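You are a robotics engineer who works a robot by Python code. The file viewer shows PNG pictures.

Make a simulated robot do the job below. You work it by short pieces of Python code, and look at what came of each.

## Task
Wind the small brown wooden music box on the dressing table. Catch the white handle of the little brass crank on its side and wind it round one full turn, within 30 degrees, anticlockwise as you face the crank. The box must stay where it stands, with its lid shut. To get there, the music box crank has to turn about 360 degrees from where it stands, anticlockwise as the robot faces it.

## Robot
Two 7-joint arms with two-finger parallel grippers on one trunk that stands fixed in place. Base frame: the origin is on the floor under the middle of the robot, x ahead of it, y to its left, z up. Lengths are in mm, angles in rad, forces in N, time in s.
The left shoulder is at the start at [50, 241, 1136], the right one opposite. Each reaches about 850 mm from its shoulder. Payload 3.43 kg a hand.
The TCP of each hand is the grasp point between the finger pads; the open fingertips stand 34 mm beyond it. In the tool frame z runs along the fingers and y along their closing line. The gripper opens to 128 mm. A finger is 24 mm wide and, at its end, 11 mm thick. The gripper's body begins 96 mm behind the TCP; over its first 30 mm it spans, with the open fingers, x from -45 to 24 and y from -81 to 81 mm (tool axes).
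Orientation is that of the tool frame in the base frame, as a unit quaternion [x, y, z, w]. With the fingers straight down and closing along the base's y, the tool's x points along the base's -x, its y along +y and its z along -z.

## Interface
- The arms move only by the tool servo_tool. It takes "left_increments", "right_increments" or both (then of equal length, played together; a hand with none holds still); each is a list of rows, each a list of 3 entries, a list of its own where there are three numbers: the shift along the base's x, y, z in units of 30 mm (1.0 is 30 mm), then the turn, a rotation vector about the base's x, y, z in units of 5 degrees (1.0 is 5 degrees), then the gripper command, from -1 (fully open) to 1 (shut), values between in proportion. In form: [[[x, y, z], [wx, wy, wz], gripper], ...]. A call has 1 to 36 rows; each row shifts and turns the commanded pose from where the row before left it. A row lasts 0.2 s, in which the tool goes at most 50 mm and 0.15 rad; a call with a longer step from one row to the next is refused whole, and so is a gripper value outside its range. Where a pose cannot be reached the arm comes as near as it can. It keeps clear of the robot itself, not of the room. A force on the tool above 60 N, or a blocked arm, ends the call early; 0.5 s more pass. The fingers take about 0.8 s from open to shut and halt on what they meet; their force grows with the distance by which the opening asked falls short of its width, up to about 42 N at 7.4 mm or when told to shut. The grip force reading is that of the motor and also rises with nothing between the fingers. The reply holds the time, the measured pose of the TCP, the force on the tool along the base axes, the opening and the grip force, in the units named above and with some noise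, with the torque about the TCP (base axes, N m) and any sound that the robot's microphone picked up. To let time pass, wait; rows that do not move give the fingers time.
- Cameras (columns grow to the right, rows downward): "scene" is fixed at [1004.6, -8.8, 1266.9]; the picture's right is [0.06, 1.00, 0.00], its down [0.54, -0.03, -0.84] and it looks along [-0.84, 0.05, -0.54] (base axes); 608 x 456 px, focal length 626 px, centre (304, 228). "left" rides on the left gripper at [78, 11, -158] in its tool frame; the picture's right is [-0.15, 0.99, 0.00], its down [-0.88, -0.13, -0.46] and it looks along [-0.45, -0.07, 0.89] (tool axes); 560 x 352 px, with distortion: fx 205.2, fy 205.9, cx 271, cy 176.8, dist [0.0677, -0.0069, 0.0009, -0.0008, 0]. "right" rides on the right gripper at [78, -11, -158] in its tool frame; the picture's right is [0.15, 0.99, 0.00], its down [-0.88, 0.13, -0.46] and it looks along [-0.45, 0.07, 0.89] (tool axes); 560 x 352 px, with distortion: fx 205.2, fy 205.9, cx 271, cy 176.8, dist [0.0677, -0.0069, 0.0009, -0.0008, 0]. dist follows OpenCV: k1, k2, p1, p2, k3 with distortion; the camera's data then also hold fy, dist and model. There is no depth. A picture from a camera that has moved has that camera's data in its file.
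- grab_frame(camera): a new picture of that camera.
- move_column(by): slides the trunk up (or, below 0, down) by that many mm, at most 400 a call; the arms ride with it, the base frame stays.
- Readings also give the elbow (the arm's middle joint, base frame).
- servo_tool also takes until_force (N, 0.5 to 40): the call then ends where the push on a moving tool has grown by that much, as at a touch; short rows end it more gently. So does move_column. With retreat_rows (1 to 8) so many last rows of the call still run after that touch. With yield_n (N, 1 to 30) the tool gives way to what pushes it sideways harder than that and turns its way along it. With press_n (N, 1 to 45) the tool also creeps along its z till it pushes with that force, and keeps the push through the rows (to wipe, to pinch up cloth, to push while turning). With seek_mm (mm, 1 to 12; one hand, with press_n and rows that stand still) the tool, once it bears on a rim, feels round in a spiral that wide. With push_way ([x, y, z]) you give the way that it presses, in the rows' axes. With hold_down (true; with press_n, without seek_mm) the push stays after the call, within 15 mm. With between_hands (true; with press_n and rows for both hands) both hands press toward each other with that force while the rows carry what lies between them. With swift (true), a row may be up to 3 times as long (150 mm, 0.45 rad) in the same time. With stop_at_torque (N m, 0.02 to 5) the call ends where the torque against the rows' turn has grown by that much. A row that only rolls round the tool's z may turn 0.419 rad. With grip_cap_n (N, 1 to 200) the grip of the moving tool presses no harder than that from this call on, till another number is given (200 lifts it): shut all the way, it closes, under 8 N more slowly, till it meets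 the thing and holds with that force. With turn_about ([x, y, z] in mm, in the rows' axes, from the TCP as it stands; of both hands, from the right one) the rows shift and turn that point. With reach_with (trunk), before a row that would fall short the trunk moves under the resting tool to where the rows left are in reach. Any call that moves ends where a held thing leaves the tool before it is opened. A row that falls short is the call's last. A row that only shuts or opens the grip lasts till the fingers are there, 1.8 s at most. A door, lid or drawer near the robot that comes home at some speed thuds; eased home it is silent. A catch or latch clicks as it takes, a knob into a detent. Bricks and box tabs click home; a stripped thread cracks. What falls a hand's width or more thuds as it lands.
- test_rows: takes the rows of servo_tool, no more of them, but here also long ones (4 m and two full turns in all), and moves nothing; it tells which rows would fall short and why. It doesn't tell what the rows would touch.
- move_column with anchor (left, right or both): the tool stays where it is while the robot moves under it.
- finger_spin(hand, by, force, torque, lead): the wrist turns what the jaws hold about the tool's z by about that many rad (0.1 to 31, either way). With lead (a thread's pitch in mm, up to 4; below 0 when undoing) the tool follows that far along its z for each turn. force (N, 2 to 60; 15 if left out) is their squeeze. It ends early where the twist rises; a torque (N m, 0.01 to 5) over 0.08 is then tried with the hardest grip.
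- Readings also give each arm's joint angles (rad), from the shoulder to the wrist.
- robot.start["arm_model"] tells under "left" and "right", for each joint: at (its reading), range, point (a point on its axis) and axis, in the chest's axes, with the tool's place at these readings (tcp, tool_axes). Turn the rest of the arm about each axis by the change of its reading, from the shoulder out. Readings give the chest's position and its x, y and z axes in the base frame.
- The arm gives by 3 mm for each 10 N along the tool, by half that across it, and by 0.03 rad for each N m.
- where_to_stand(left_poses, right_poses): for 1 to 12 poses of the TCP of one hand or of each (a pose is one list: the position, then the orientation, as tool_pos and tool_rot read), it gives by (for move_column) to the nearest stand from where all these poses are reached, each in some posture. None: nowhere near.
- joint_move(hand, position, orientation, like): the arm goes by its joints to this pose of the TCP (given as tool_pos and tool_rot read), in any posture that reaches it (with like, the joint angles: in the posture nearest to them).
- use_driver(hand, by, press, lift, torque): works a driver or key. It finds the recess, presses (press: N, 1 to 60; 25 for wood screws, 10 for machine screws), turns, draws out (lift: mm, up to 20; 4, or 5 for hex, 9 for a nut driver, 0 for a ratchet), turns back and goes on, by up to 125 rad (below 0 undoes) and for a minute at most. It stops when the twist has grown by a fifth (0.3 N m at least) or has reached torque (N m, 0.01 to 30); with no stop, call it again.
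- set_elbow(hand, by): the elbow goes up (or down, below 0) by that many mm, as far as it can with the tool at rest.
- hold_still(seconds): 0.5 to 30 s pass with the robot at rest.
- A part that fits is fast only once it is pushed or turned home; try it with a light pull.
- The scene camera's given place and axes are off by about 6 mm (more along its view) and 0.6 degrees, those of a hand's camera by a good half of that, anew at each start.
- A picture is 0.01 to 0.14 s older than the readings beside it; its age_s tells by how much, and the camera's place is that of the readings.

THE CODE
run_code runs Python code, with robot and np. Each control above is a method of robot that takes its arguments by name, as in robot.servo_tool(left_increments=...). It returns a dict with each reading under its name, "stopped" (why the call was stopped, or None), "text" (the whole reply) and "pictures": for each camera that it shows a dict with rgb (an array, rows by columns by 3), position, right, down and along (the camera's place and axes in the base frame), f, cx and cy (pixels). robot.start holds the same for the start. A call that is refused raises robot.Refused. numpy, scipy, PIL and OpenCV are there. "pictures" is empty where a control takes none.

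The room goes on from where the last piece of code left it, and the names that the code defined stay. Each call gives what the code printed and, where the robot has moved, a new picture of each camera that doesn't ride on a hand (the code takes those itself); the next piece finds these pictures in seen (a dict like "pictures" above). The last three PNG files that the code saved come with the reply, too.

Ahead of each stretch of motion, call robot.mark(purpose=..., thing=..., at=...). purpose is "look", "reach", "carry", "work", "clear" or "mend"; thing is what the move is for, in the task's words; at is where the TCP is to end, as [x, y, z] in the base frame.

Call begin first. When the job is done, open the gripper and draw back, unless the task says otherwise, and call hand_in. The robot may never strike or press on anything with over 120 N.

Request:
begin()

```text
The code runs in /workdir/runs/start0.
clock: 0.0
left_tool_pos: [400.8, 182.6, 1059.9]
left_tool_rot: [-0.001, 1.0, -0.001, 0.0]
left_force: [-0.2, 0.6, 0.3]
left_torque: [-0.03, 0.02, 0.02]
left_opening: 127.9
left_gripper_force: 0.1
left_joint angles: [1.838, 0.764, -1.374, 1.892, 1.887, -1.864, 1.196]
left_elbow: [278.3, 441.2, 1204.8]
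right_tool_pos: [492.8, -125.7, 970.6]
right_tool_rot: [-0.001, 1.0, 0.0, 0.0]
right_force: [0.6, 0.7, 0.0]
right_torque: [0.02, -0.05, -0.01]
right_opening: 127.9
right_gripper_force: 0.0
right_joint angles: [1.721, 0.504, -1.559, 1.552, -1.442, 1.658, -2.087]
right_elbow: [329.8, -373.6, 1178.1]
trunk travel left (down, up): [-307.0, 94.0]
chest position: [-1.1, -0.3, 1136.4]
chest axes: [[1.0, 0.0002, 0.0], [-0.0002, 1.0, 0.0], [0.0, 0.0, 1.0]]
at 0 s; pictures: scene
```

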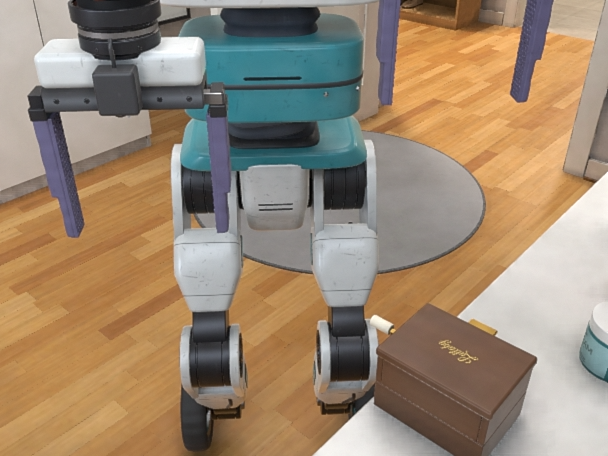

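```python
from PIL import Image
import json
print({k:v for k,v in robot.start.items() if k not in('pictures','text')})
P={}
for c in ['scene','left','right']:
    r=robot.grab_frame(camera=c)
    p=r['pictures'][c]; P[c]=p
    print(c,{k:v for k,v in p.items() if k!='rgb'})
    im=Image.fromarray(p['rgb']); im=im.resize((im.width*2,im.height*2),Image.LANCZOS); im.save(c+'.png')
```

```text
{'stopped': None, 'clock': 0.0, 'left_tool_pos': [400.8, 182.6, 1059.9], 'left_tool_rot': [-0.001, 1.0, -0.001, 0.0], 'left_force': [-0.2, 0.6, 0.3], 'left_torque': [-0.03, 0.02, 0.02], 'left_opening': 127.9, 'left_gripper_force': 0.1, 'left_joint angles': [1.838, 0.764, -1.374, 1.892, 1.887, -1.864, 1.196], 'left_elbow': [278.3, 441.2, 1204.8], 'right_tool_pos': [492.8, -125.7, 970.6], 'right_tool_rot': [-0.001, 1.0, 0.0, 0.0], 'right_force': [0.6, 0.7, 0.0], 'right_torque': [0.02, -0.05, -0.01], 'right_opening': 127.9, 'right_gripper_force': 0.0, 'right_joint angles': [1.721, 0.504, -1.559, 1.552, -1.442, 1.658, -2.087], 'right_elbow': [329.8, -373.6, 1178.1], 'trunk travel left (down, up)': [-307.0, 94.0], 'chest position': [-1.1, -0.3, 1136.4], 'chest axes': [[1.0, 0.0002, 0.0], [-0.0002, 1.0, 0.0], [0.0, 0.0, 1.0]], 'arm_model': {'left': {'at': [1.83853, 0.76463, -1.37392, 1.89106, 1.88688, -1.86349, 1.19485], 'range': [[-1.15192, 2.96706], [-0.40143, 2.56563], [-2.56563, 2.56563], [0.03491, 2.51327], [-2.86234, 2.86234], [-2.00713, 2.00713], [-3.00197, 3.00197]], 'point': [[50.0, 176.8, 0.0], [50.0, 241.2, 0.0], [114.7, 305.5, 17.8], [277.8, 441.6, 66.5], [328.7, 364.9, 100.3], [400.8, 183.4, 159.3], [400.8, 183.4, 104.3]], 'axis': [[0.0, -1.0, 0.0], [-0.2646, 0.0, 0.9644], [-0.6959, -0.6923, -0.1909], [0.3901, -0.1412, -0.9099], [-0.3532, 0.8896, -0.2895], [-0.9295, -0.3689, 0.0004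], [0.0, 0.0011, 1.0]], 'slides': [False, False, False, False, False, False, False], 'tcp': [400.7, 183.2, -76.7], 'tool_axes': [[-1.0, -0.0019, 0.0001], [-0.0019, 1.0, -0.0011], [0.0, -0.0011, -1.0]]}, 'right': {'at': [1.7202, 0.50475, -1.55788, 1.55142, -1.44112, 1.65841, -2.08811], 'range': [[-1.15192, 2.96706], [-0.40143, 2.56563], [-2.56563, 2.56563], [0.03491, 2.51327], [-2.86234, 2.86234], [-2.00713, 2.00713], [-3.00197, 3.00197]], 'point': [[50.0, -176.7, 0.0], [50.0, -241.1, 0.0], [130.5, -286.1, 12.1], [327.8, -373.6, 42.1], [392.3, -300.5, 53.0], [492.8, -123.9, 70.9], [492.8, -123.9, 15.9]], 'axis': [[0.0, -1.0, 0.0], [0.1489, 0.0, -0.9889], [0.8655, -0.4836, 0.1303], [-0.1551, -0.0114, 0.9878], [0.4929, 0.8657, 0.0873], [-0.869, 0.4947, 0.0002], [-0.0002, 0.0, -1.0]], 'slides': [False, False, False, False, False, False, False], 'tcp': [492.8, -123.9, -165.1], 'tool_axes': [[-1.0, 0.0002, 0.0002], [0.0002, 1.0, 0.0], [-0.0002, 0.0, -1.0]]}}}
scene {'position': array([1004.6,   -8.8, 1266.9]), 'right': array([0.059 , 0.9983, 0.    ]), 'down': array([ 0.5394, -0.0319, -0.8414]), 'along': array([-0.84  ,  0.0497, -0.5404]), 'f': 626.4, 'cx': 304.0, 'cy': 228.0, 'age_s': 0.035}
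left {'position': array([ 322.4,  194.3, 1217.3]), 'right': array([ 1.447e-01,  9.894e-01, -3.000e-04]), 'down': array([ 0.8812, -0.1288,  0.4549]), 'along': array([ 0.45  , -0.0661, -0.8906]), 'f': 205.2, 'cx': 271.0, 'cy': 176.8, 'fy': 205.9, 'dist': array([ 0.0677, -0.0069,  0.0009, -0.0008,  0.    ]), 'model': 'radial', 'age_s': 0.031}
right {'position': array([ 415. , -134.5, 1128.4]), 'right': array([-1.479e-01,  9.890e-01,  4.000e-04]), 'down': array([0.8806, 0.1315, 0.4552]), 'along': array([ 0.4502,  0.0677, -0.8903]), 'f': 205.2, 'cx': 271.0, 'cy': 176.8, 'fy': 205.9, 'dist': array([ 0.0677, -0.0069,  0.0009, -0.0008,  0.    ]), 'model': 'radial', 'age_s': 0.021}
at 0 s; pictures: scene.png, left.png, right.png
```

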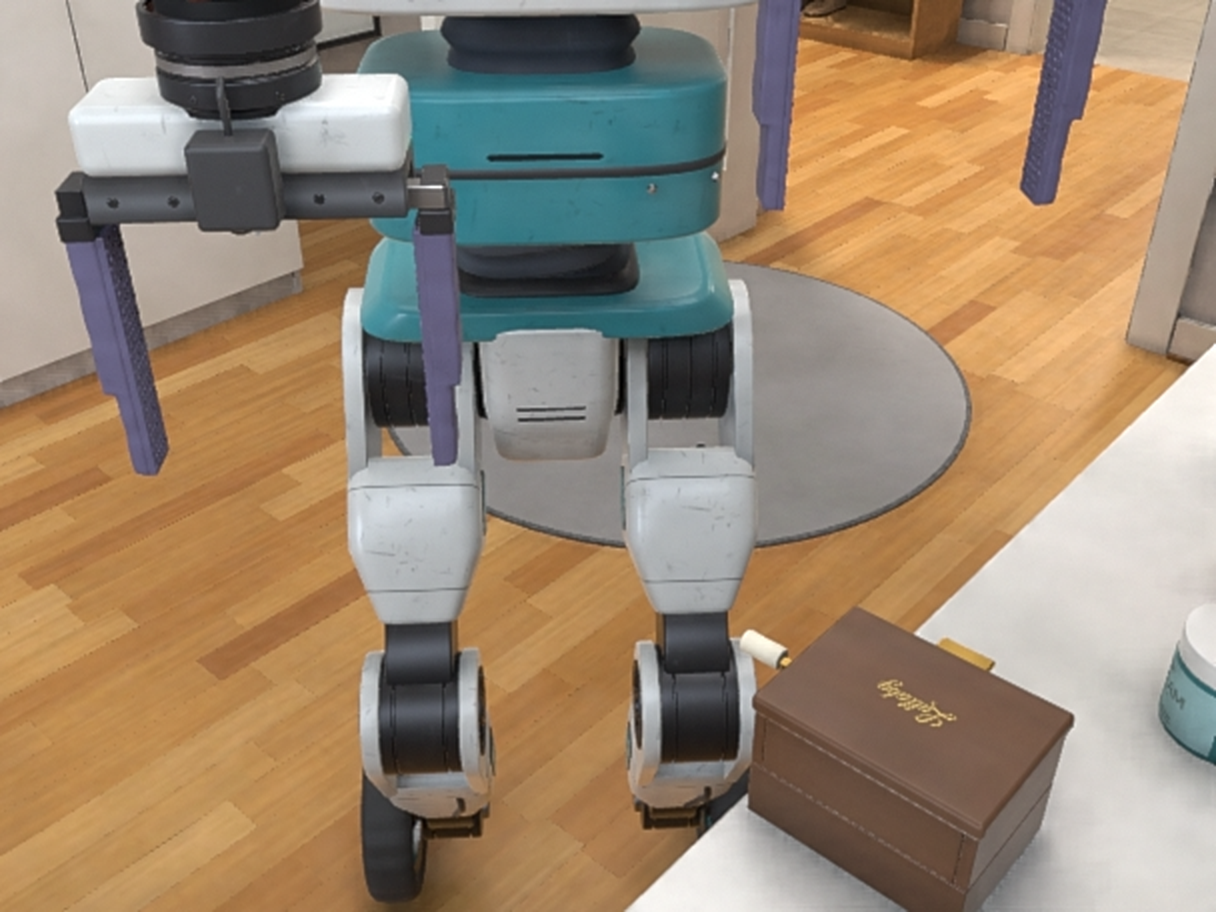

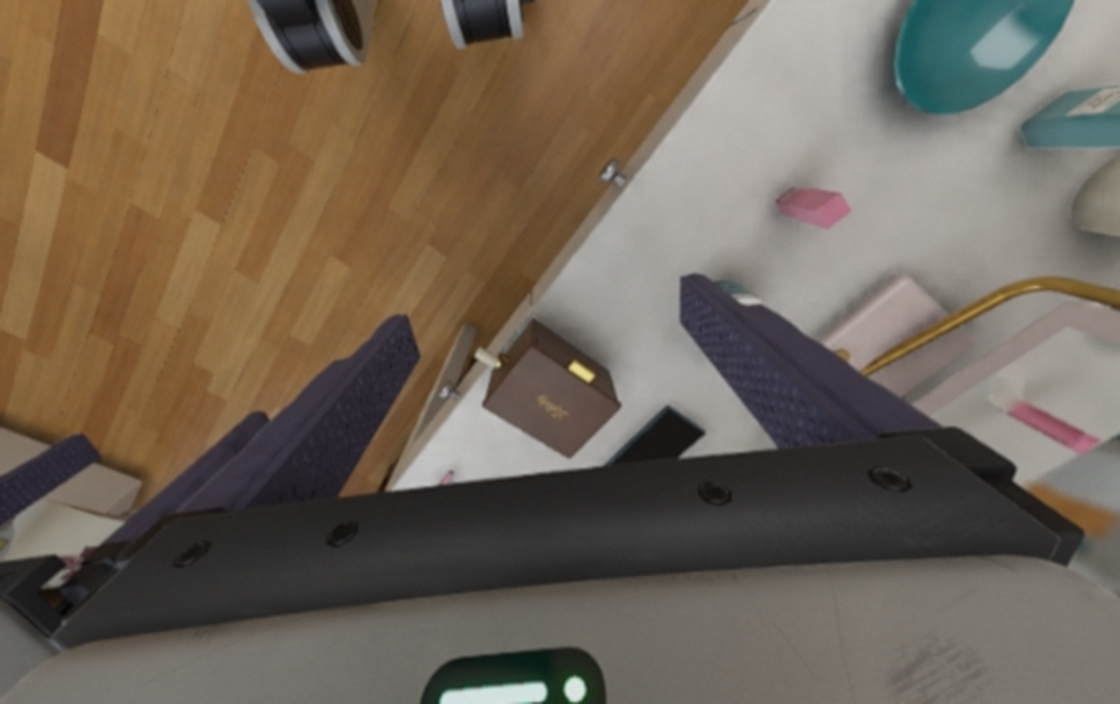

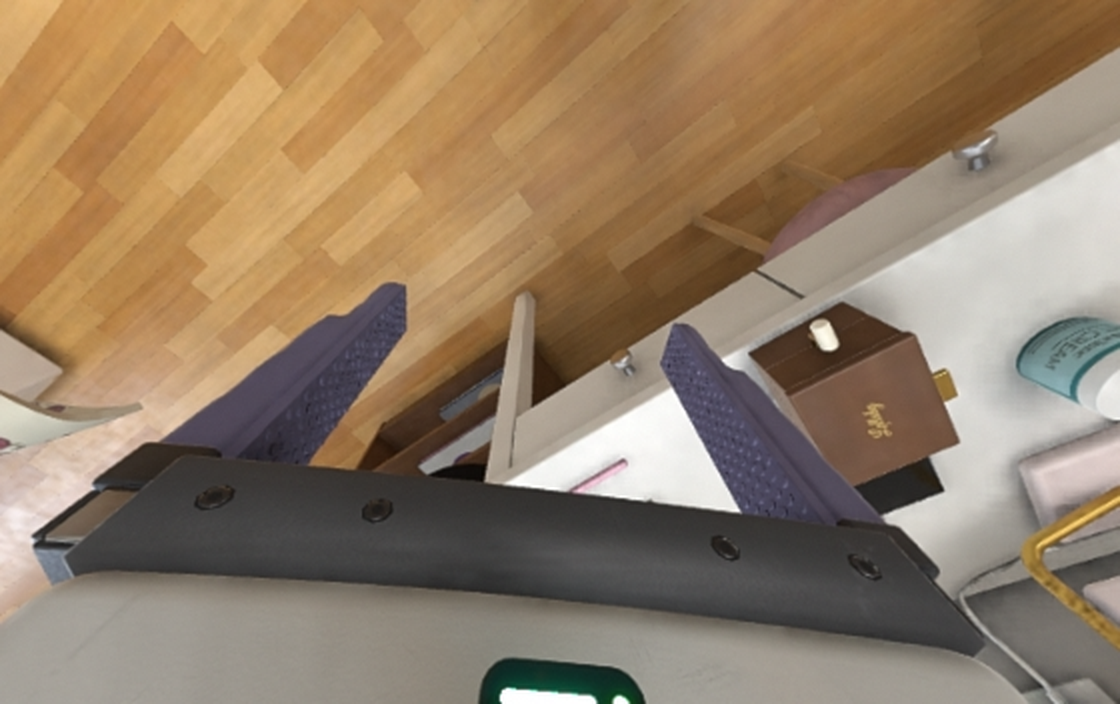

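```python
import cv2
from PIL import ImageDraw
def avg(c,n=8):
    ims=[]
    for i in range(n):
        p=robot.grab_frame(camera=c)['pictures'][c]; ims.append(p['rgb'].astype(float))
    p=dict(p); p['rgb']=np.mean(ims,0).round().astype(np.uint8); return p
def crop(p,x0,y0,x1,y1,s,name,pts=None,gain=1.0):
    a=np.clip(p['rgb'].astype(float)*gain,0,255).astype(np.uint8)
    im=Image.fromarray(a[y0:y1,x0:x1]).resize(((x1-x0)*s,(y1-y0)*s),Image.BICUBIC)
    d=ImageDraw.Draw(im)
    for x in range((x0+9)//10*10,x1,10):
        d.line([((x-x0+.5)*s,0),((x-x0+.5)*s,8)],fill=(255,0,0)); d.text(((x-x0+.5)*s+2,8),str(x),fill=(255,0,0))
    for y in range((y0+9)//10*10,y1,10):
        d.line([(0,(y-y0+.5)*s),(8,(y-y0+.5)*s)],fill=(255,0,0)); d.text((10,(y-y0+.5)*s-4),str(y),fill=(255,0,0))
    if pts is not None:
        for u,v in pts:
            X=(u-x0+.5)*s;Y=(v-y0+.5)*s
            d.ellipse([X-2,Y-2,X+2,Y+2],fill=(0,255,0))
    im.save(name)
for c in P: P[c]=avg(c,6)
crop(P['scene'],355,285,555,456,6,'s.png')
crop(P['left'],225,145,325,240,10,'l.png',gain=1.5)
crop(P['right'],365,140,495,255,8,'r.png',gain=1.3)
```

```text
at 0 s; pictures: s.png, l.png, r.png
```

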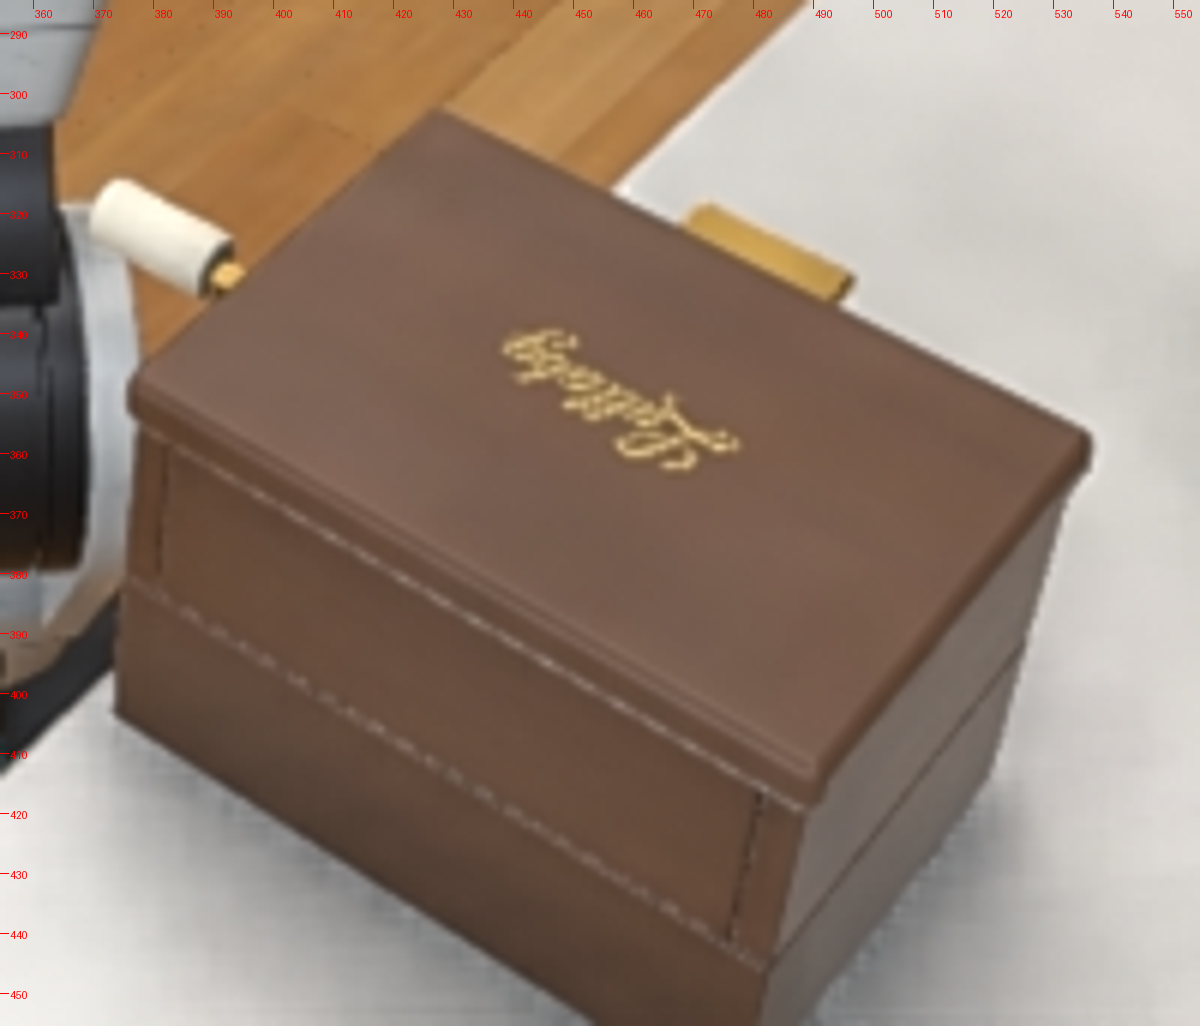

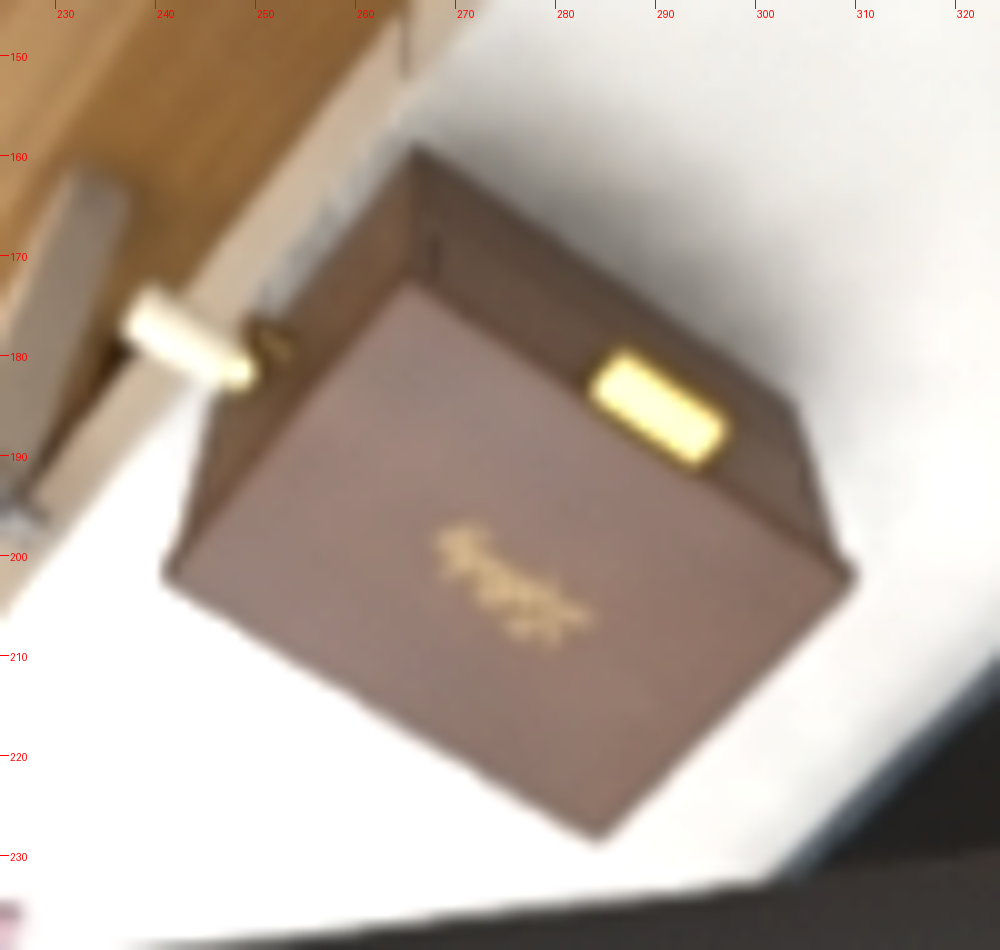

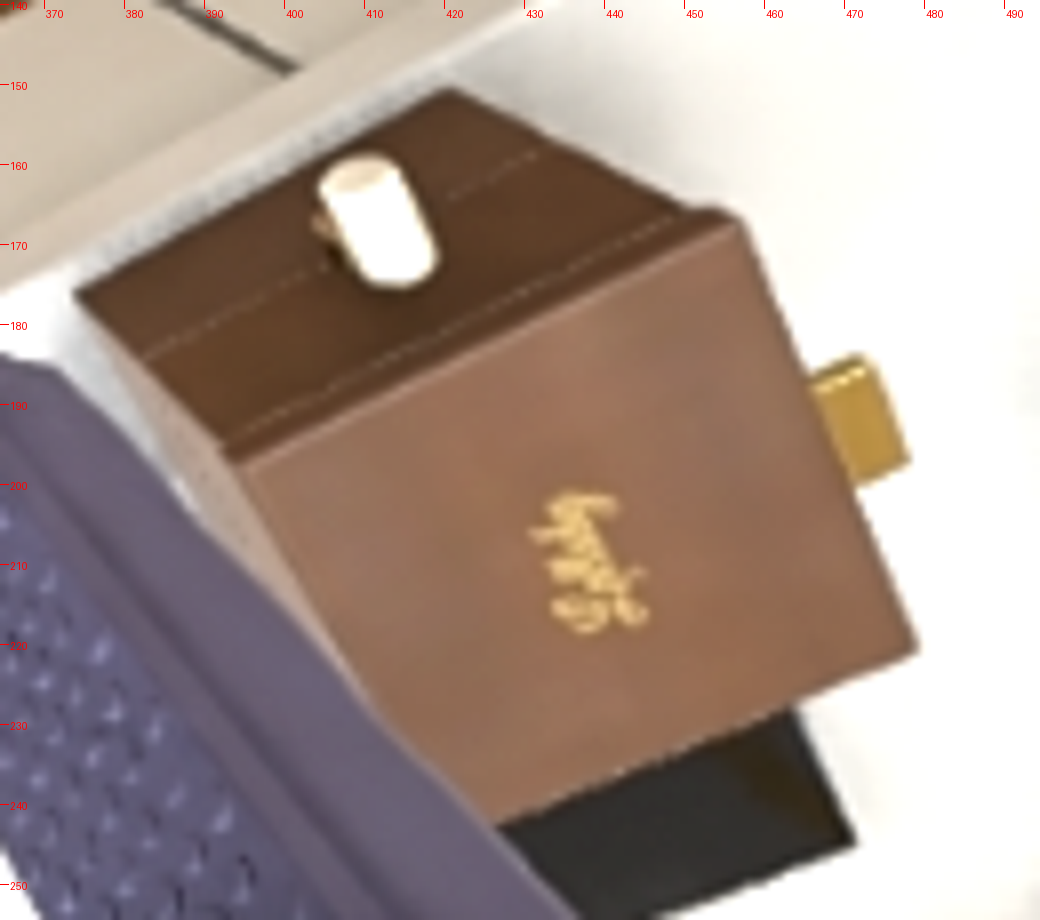

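```python
from scipy.spatial.transform import Rotation as Rot
from scipy.optimize import least_squares
np.set_printoptions(precision=2,suppress=True)
def Kd(p):
    K=np.array([[p['f'],0,p['cx']],[0,p.get('fy',p['f']),p['cy']],[0,0,1.]])
    return K,np.array(p.get('dist',np.zeros(5)),float)
def Rm(p): return np.array([p['right'],p['down'],p['along']],float)
def ray(p,uv):
    K,d=Kd(p); n=cv2.undistortPoints(np.array([[uv]],float),K,d)[0,0]
    v=Rm(p).T@np.array([n[0],n[1],1]); return np.array(p['position'],float),v/np.linalg.norm(v)
def proj(p,X):
    K,d=Kd(p); X=np.atleast_2d(X).astype(float); Xc=(X-p['position'])@Rm(p).T
    return cv2.projectPoints(Xc,np.zeros(3),np.zeros(3),K,d)[0][:,0]
def tri(obs):
    A=np.zeros((3,3));b=np.zeros(3)
    for p,uv in obs:
        o,v=ray(p,uv);M=np.eye(3)-np.outer(v,v);A+=M;b+=M@o
    X=np.linalg.solve(A,b)
    return X,[proj(p,X)[0]-uv for p,uv in obs]
S,L,R=P['scene'],P['left'],P['right']
obs={
'A':[(S,(427.3,301.8)),(L,(265.6,172.2)),(R,(456.8,167))],
'B':[(S,(376,347)),(L,(240.5,202)),(R,(394,197.5))],
'C':[(S,(490.5,413.5)),(L,(284.3,229.2))],
'D':[(S,(536.5,356.5)),(L,(310.5,202)),(R,(479.3,221))],
'Ab':[(L,(266,158.7)),(R,(420.5,150))],
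'Bb':[(S,(373.5,403.5)),(R,(373.5,176))],
'Db':[(S,(519.5,413.5)),(L,(303.8,184.7))],
'Htip':[(S,(372.5,318.5)),(L,(238.3,175.3)),(R,(409,161.5))],
'Hbase':[(S,(390.3,329)),(L,(246.5,180.7)),(R,(414.3,172))],
}
X={}
for k,o in obs.items():
    X[k],e=tri(o); print(k,X[k],np.array(e).ravel())
for a,b in ['AB','DC','AD','BC']:
    d=X[b]-X[a];print(a,b,d,np.linalg.norm(d),np.degrees(np.arctan2(d[1],d[0])))
```

```text
A [500.68 153.87 843.41] [ 2.56  1.46 -1.55  0.75  1.64 -1.36]
B [564.39  88.84 843.09] [ 2.2   1.4  -1.23  0.83  0.87 -1.2 ]
C [649.84 174.89 843.88] [ 3.44  0.08 -1.19 -0.29]
D [585.89 239.31 843.29] [ 3.06  1.08 -1.53  0.71  1.5  -1.27]
Ab [504.64 155.77 760.92] [ 0.14  0.46  0.07 -0.63]
Bb [565.99  88.85 768.22] [ 0.28 -0.19 -0.17  0.01]
Db [584.57 237.51 764.27] [ 2.04 -0.05 -0.77 -0.19]
Htip [506.66  94.95 828.89] [ 1.9   1.2  -1.08  0.78  0.91 -1.26]
Hbase [522.48 110.46 828.38] [ 1.31  0.62 -0.55  0.86  0.46 -1.31]
A B [ 63.71 -65.03  -0.31] 91.03728674518766 -45.58670827071279
D C [ 63.95 -64.42   0.59] 90.77926405898714 -45.210159743523036
A D [85.21 85.44 -0.12] 120.67257899067084 45.076968601230114
B C [85.46 86.05  0.78] 121.27489718840938 45.197183699461185
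at 0 s; pictures: none, as the robot has not moved
```

```python
yaw=np.radians(44.9)
n=np.array([np.cos(yaw),np.sin(yaw),0]); up=np.array([0,0,1.]); u=np.cross(n,up)   # u = right as one faces the crank
def frame(z,x):
    z=z/np.linalg.norm(z); x=x-z*(x@z); x/=np.linalg.norm(x); return Rot.from_matrix(np.array([x,np.cross(z,x),z]).T)
def g(op): return float(np.clip(1-2*op/128,-1,1))
def rows_from(ps,Rs,gs):
    return [[((ps[i+1]-ps[i])/30).tolist(),(np.degrees((Rs[i+1]*Rs[i].inv()).as_rotvec())/5).tolist(),float(gs[i+1])] for i in range(len(ps)-1)]
def line(p0,R0,p1,R1,g0,g1,N):
    t=np.linspace(0,1,N+1); s=t*t*(3-2*t); p0=np.array(p0,float);p1=np.array(p1,float)
    rv=(R1*R0.inv()).as_rotvec()
    return rows_from([p0+(p1-p0)*a for a in s],[Rot.from_rotvec(rv*a)*R0 for a in s],[g0+(g1-g0)*a for a in s])
st=robot.start
RR=frame(n,-up); RL=frame(-up,-n)
mid=(X['A']+X['B'])/2
pR=X['Htip']-n*(34+25); pL=mid+n*42+up*(34+20)
print(pR,pL)
rr=line(st['right_tool_pos'],Rot.from_quat(st['right_tool_rot']),pR,RR,-1,g(40),20)
rl=line(st['left_tool_pos'],Rot.from_quat(st['left_tool_rot']),pL,RL,-1,g(40),20)
print(robot.test_rows(left_increments=rl,right_increments=rr)['text'])
# and further: advance + circle
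more=[[(n*43/30).tolist(),[0,0,0],g(40)]]
th=np.linspace(0,2*np.pi,13); c=[22*(up*np.cos(a)-u*np.sin(a)) for a in th]
more+=rows_from(c,[RR]*13,[g(40)]*13)
ml=[[[0,0,-20/30],[0,0,0],g(40)]]+[[[0,0,0],[0,0,0],g(40)]]*12
t=robot.test_rows(left_increments=rl+ml,right_increments=rr+more);print(t)
```

```text
[464.86  53.3  828.89] [562.28 151.   897.25]
right hand would fall short: row 12, 13, 14, 15, 16, 17, 18, 19 (row 12: joint 5 at its end (1 is at the shoulder); short by 8.0 mm and 0.052 rad; another posture of the arm reaches the last pose; with reach_with the robot looks for a place from which the rows are in reach)
{'stopped': None, 'text': 'right hand would fall short: row 12, 13, 14, 15, 16, 17, 18, 19, 22, 23, 24, 25 (row 12: joint 5 at its end (1 is at the shoulder); short by 8.0 mm and 0.052 rad; another posture of the arm reaches the last pose; with reach_with the robot looks for a place from which the rows are in reach)', 'right hand would fall short': 'row 12, 13, 14, 15, 16, 17, 18, 19, 22, 23, 24, 25 (row 12: joint 5 at its end (1 is at the shoulder); short by 8.0 mm and 0.052 rad; another posture of the arm reaches the last pose; with reach_with the robot looks for a place from which the rows are in reach)', 'pictures': {}}
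at 0 s; pictures: scene
```

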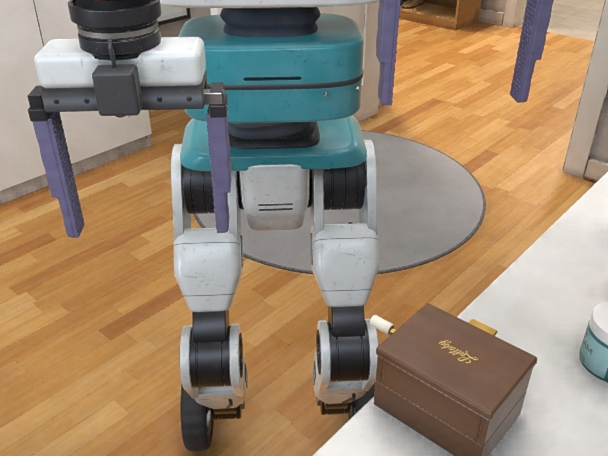

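```python
AM=st['arm_model']; chest=np.array(st['chest position'])
def fk(side,q,ch=chest):
    m=AM[side]; Rr=np.eye(3); t=np.zeros(3); pts=[]
    for i in range(7):
        a=np.array(m['axis'][i]);a/=np.linalg.norm(a); p=np.array(m['point'][i])
        pts.append(Rr@p+t+ch)
        Ri=Rot.from_rotvec(a*(q[i]-m['at'][i])).as_matrix()
        t=Rr@(p-Ri@p)+t; Rr=Rr@Ri
    return Rr@np.array(m['tcp'])+t+ch, Rot.from_matrix(Rr@np.array(m['tool_axes']).T), pts
def ik(side,q0,p,Rq,ch=chest):
    def f(q):
        a,b,_=fk(side,q,ch); return np.r_[(a-p),200*(b*Rq.inv()).as_rotvec(),1.0*(q-q0)]
    return least_squares(f,q0).x
def follow(side,q0,p0,R0,rows,ch=chest):
    q=np.array(q0);p=np.array(p0,float);Rq=R0;out=[]
    for r in rows:
        p=p+np.array(r[0])*30;Rq=Rot.from_rotvec(np.radians(np.array(r[1])*5))*Rq;q=ik(side,q,p,Rq,ch);out.append(q)
    return np.array(out)
R0=Rot.from_quat(st['right_tool_rot'])
for pitch in [0,15,25,35,45,60]:
    a=np.radians(pitch); z=n*np.cos(a)-up*np.sin(a); Rq=frame(z,-up)
    p=X['Htip']+n*12-z*(30+43)
    rr=line(st['right_tool_pos'],R0,p,Rq,-1,g(40),20)
    more=[[(z*43/30).tolist(),[0,0,0],g(40)]]+rows_from(c,[Rq]*13,[g(40)]*13)
    Q=follow('right',st['right_joint angles'],st['right_tool_pos'],R0,rr+more)
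    print(pitch,Q[19],Q.min(0),Q.max(0),fk('right',Q[19])[2][3])
    print('   ',robot.test_rows(right_increments=rr+more)['text'])
```

```text
0 [ 0.75  0.56 -1.66  1.78 -4.38  0.68 -1.06] [ 0.73  0.38 -1.7   1.49 -4.53  0.63 -2.09] [ 1.72  0.69 -1.56  2.2  -1.45  1.65 -0.83] [ 233.81 -388.97  935.07]
    right hand would fall short: row 12, 13, 14, 15, 16, 17, 18, 19, 22, 23, 24, 25 (row 12: joint 5 at its end (1 is at the shoulder); short by 8.0 mm and 0.052 rad; another posture of the arm reaches the last pose; with reach_with the robot looks for a place from which the rows are in reach)
15 [ 0.93  0.59 -1.67  1.98 -3.63  0.69 -1.61] [ 0.84  0.42 -1.71  1.56 -3.78  0.54 -2.09] [ 1.72  0.64 -1.56  2.16 -1.45  1.65 -1.5 ] [ 262.69 -397.87  974.19]
    right hand would fall short: row 14, 15, 16, 17, 18, 19, 21, 22, 23, 24 (row 14: joint 5 at its end (1 is at the shoulder); short by 7.0 mm and 0.052 rad; another posture of the arm reaches the last pose; with reach_with the robot looks for a place from which the rows are in reach)
25 [ 1.12  0.56 -1.71  2.04 -3.19  0.78 -1.81] [ 1.    0.4  -1.72  1.56 -3.32  0.62 -2.09] [ 1.72  0.6  -1.56  2.12 -1.45  1.65 -1.76] [ 293.34 -389.01 1014.08]
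    right hand would fall short: row 17, 19, 21, 22, 23, 24 (row 17: joint 5 at its end (1 is at the shoulder); short by 9.0 mm and 0.052 rad; another posture of the arm reaches the last pose; with reach_with the robot looks for a place from which the rows are in reach)
35 [ 1.29  0.5  -1.72  2.03 -2.8   0.87 -1.96] [ 1.15  0.35 -1.76  1.56 -2.94  0.7  -2.09] [ 1.72  0.55 -1.56  2.06 -1.45  1.65 -1.93] [ 318.78 -371.55 1054.36]
    right hand would fall short: row 24, 25 (row 24: joint 5 at its end (1 is at the shoulder); short by 6.0 mm and 0.0 rad; another posture of the arm reaches the last pose; with reach_with the robot looks for a place from which the rows are in reach)
45 [ 1.42  0.41 -1.71  1.95 -2.43  0.94 -2.11] [ 1.28  0.28 -1.77  1.55 -2.58  0.78 -2.16] [ 1.72  0.51 -1.56  1.96 -1.45  1.65 -2.07] [ 337.09 -347.59 1089.77]
    every row is in reach
60 [ 1.53  0.26 -1.65  1.71 -1.98  1.09 -2.36] [ 1.4   0.14 -1.74  1.54 -2.11  0.95 -2.45] [ 1.72  0.51 -1.56  1.73 -1.45  1.65 -2.1 ] [ 353.57 -300.59 1123.08]
    every row is in reach
at 0 s; pictures: scene
```

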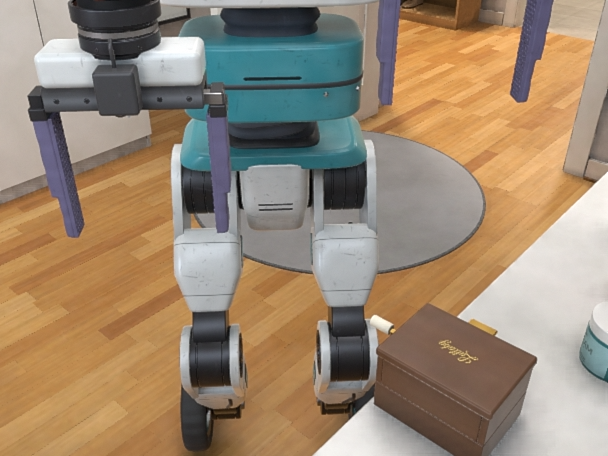

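```python
a=np.radians(45); zR=n*np.cos(a)-up*np.sin(a); RR=frame(zR,-up)
grasp0=X['Hbase']-35.5*n+15.6*up
pR=grasp0-zR*40
pL=mid+n*48+up*(34+18)
rr=line(st['right_tool_pos'],R0,pR,RR,-1,g(40),16)
rl=line(st['left_tool_pos'],Rot.from_quat(st['left_tool_rot']),pL,RL,-1,g(40),16)
more=[[(zR*40/30).tolist(),[0,0,0],g(40)]]+rows_from(c,[RR]*13,[g(40)]*13)
ml=[[[0,0,-18/30],[0,0,0],g(40)]]+[[[0,0,0],[0,0,0],g(40)]]*12
t=robot.test_rows(left_increments=rl+ml,right_increments=rr+more)['text'];print(t,pR,pL)
if t.startswith('every'):
    robot.mark(purpose='reach',thing='white handle of the crank (left hand to the lid of the music box)',at=pR.tolist())
    r=robot.servo_tool(left_increments=rl,right_increments=rr);print(r['text'])
    P1={c_:avg(c_,5) for c_ in ['scene','left','right']}
    for c_ in ['left','right']:
        im=Image.fromarray(P1[c_]['rgb']); im.resize((im.width*2,im.height*2),Image.LANCZOS).save(c_+'.png')
```

```text
every row is in reach [477.3   65.44 872.27] [566.53 155.24 895.25]
clock: 3.7
left_tool_pos: [566.3, 155.8, 893.3]
left_tool_rot: [-0.382, 0.924, 0.002, 0.001]
left_force: [-0.3, -0.6, 0.1]
left_torque: [0.0, 0.01, -0.01]
left_opening: 41.1
left_gripper_force: 0.2
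left_joint angles: [1.607, 0.428, -1.655, 1.211, 1.623, -1.52, 1.566]
left_elbow: [341.1, 353.4, 1147.3]
right_tool_pos: [477.1, 67.3, 873.1]
right_tool_rot: [-0.35, 0.855, 0.147, 0.353]
right_force: [0.3, -0.4, -0.3]
right_torque: [0.04, -0.01, -0.02]
right_opening: 41.4
right_gripper_force: 0.0
right_joint angles: [1.405, 0.412, -1.714, 1.951, -2.457, 0.935, -2.089]
right_elbow: [339.3, -350.2, 1082.2]
left joints allow a turn about the tool's z of: [4.538, -1.396]
right joints allow a turn about the tool's z of: [6.109, -2.094]
trunk travel left (down, up): [-307.0, 94.0]
chest position: [0.0, 1.5, 1135.8]
chest axes: [[1.0, 0.0, 0.0], [0.0, 1.0, 0.0], [0.0, 0.0, 1.0]]
at 4 s; pictures: scene, left.png, right.png
```

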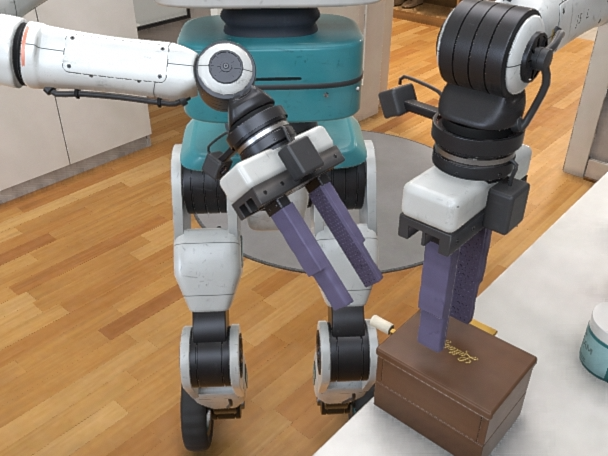

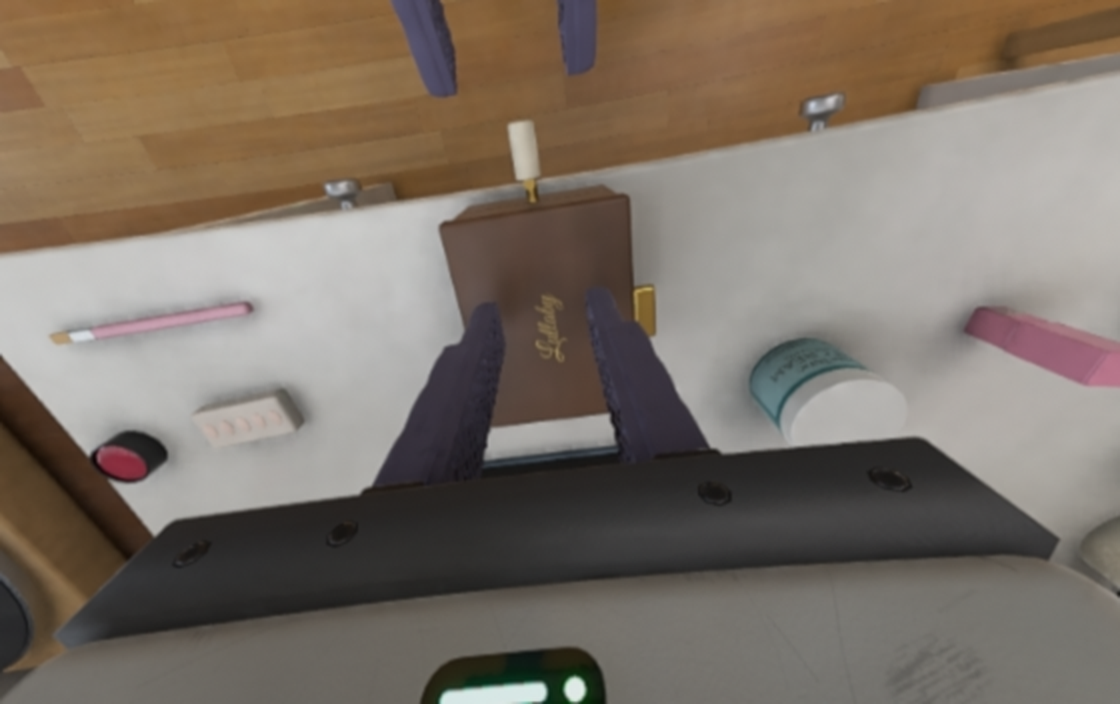

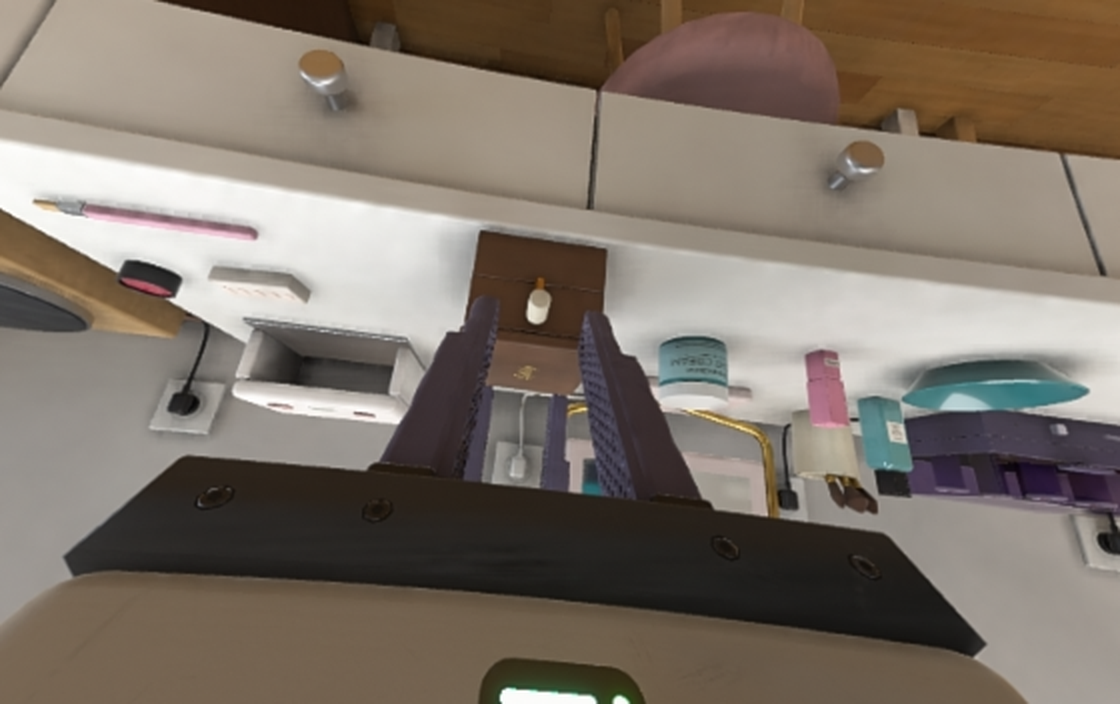

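```python
r1=r
crop(P1['right'],228,105,312,185,13,'r.png',gain=1.6)
crop(P1['left'],212,50,324,125,11,'l.png',gain=1.5)
crop(P1['scene'],300,240,470,370,7,'s.png')
for c_ in ['left','right']: print({k:v for k,v in P1[c_].items() if k in('position','right','down','along')})
```

```text
{'position': array([ 504.6,  107.5, 1051.7]), 'right': array([-0.59,  0.8 ,  0.  ]), 'down': array([0.72, 0.53, 0.46]), 'along': array([ 0.37,  0.27, -0.89])}
{'position': array([365.8, -58. , 929.8]), 'right': array([-0.77,  0.63, -0.1 ]), 'down': array([0.13, 0.3 , 0.94]), 'along': array([ 0.63,  0.71, -0.31])}
at 4 s; pictures: r.png, l.png, s.png
```

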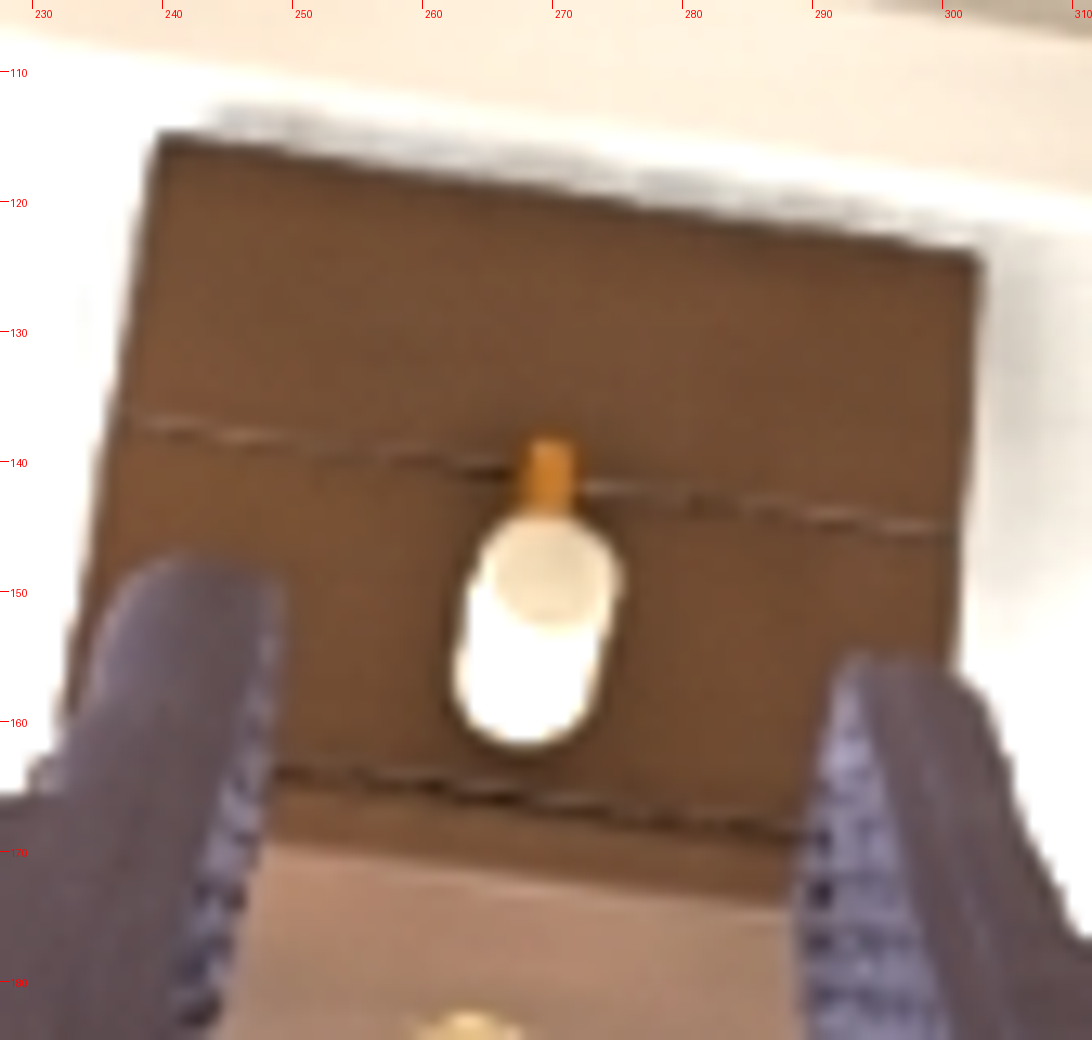

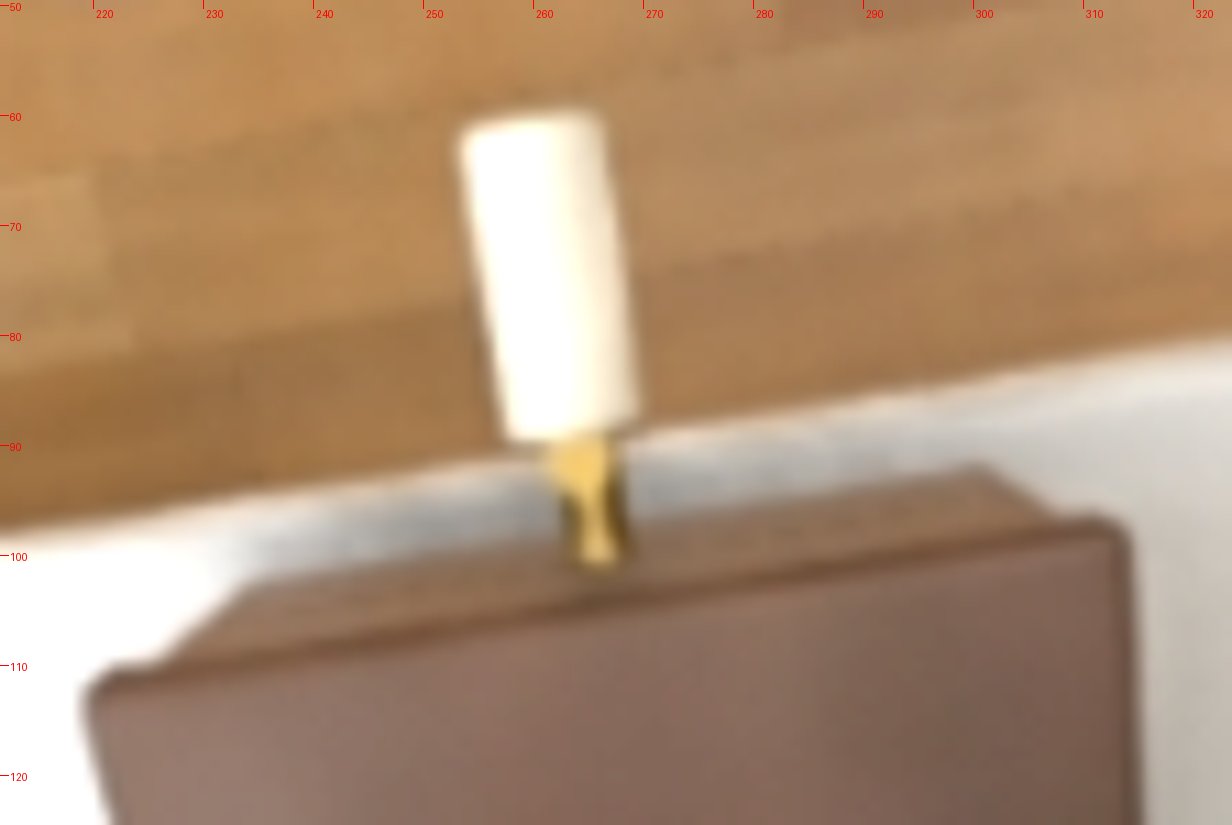

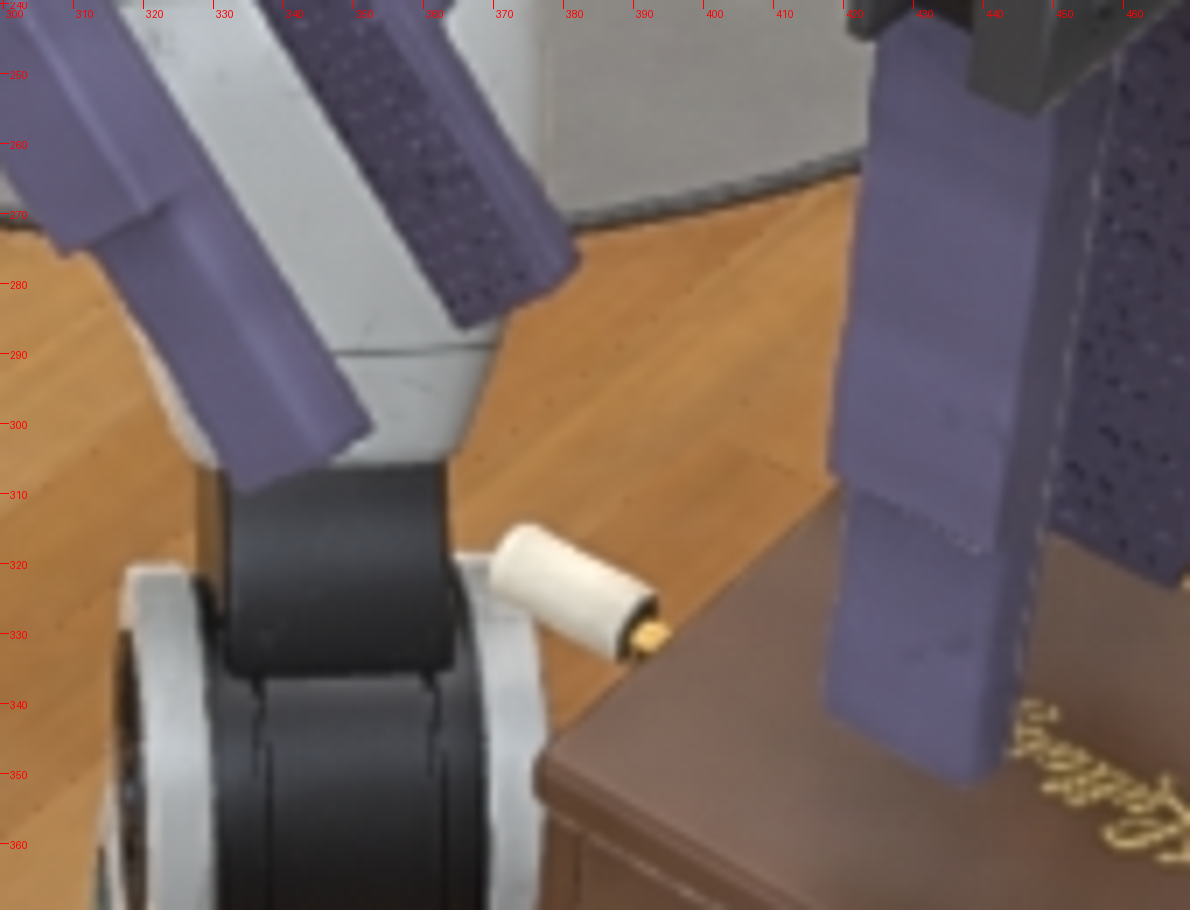

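```python
def enh(p,x0,y0,x1,y1,s,name,lo,hi,pts=None,mode=Image.BICUBIC):
    q=dict(p); q['rgb']=(np.clip((p['rgb'].astype(float)-lo)/(hi-lo),0,1)**0.8*255).astype(np.uint8); crop(q,x0,y0,x1,y1,s,name,pts)
R1=avg('right',16); L1=avg('left',16); S1=P1['scene']
enh(R1,255,130,285,166,28,'r.png',10,150)
enh(L1,250,80,280,110,30,'l.png',10,190)
enh(R,396,152,426,182,30,'r0.png',10,150)
np.set_printoptions(linewidth=200)
print(R1['rgb'][135:147,264:276,0]);print(R1['rgb'][135:147,264:276,2])
print(R1['position'],L1['position'])
```

```text
[[ 71  70  70  70  71  70  71  71  71  72  72  72]
 [ 70  69  68  68  69  69  69  70  70  71  71  71]
 [ 68  68  67  67  68  69  70  69  69  69  69  69]
 [ 65  64  64  64  68  79  80  75  70  68  68  68]
 [ 63  63  63  63  77 117 118 101  75  67  65  66]
 [ 67  65  63  63  80 119 125 114  76  65  62  63]
 [ 46  44  40  57  89 116 126 114  75  66  62  61]
 [ 59  56  55  66  92 116 124 113  82  84  77  72]
 [ 59  57  55  66  92 113 119 103  61  58  55  56]
 [ 60  56  60  86 113 125 122 105  66  50  52  56]
 [ 59  61 101 142 153 154 151 141 110  71  53  57]
 [ 58  96 145 156 155 153 150 147 143 127  86  59]]
[[ 33  33  33  33  33  33  33  33  34  34  34  34]
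 [ 32  32  32  32  32  31  31  32  32  33  33  33]
 [ 31  31  31  30  29  27  27  28  30  32  32  32]
 [ 29  29  28  26  22  25  22  23  25  30  32  31]
 [ 30  30  28  22  20  44  40  32  22  26  29  30]
 [ 36  34  29  19  16  33  33  34  18  24  27  28]
 [ 17  15   7  11  20  26  29  31  17  26  29  29]
 [ 28  26  20  17  21  26  30  34  28  47  46  42]
 [ 26  24  18  16  24  30  34  32  10  22  26  27]
 [ 26  22  22  39  55  58  55  46  21  16  21  25]
 [ 25  28  65 100 105 104 101  95  71  37  21  24]
 [ 25  63 109 117 114 111 110 108 106  92  52  25]]
[365.8 -58.  929.8] [ 504.6  107.5 1051.7]
at 4 s; pictures: r.png, l.png, r0.png
```

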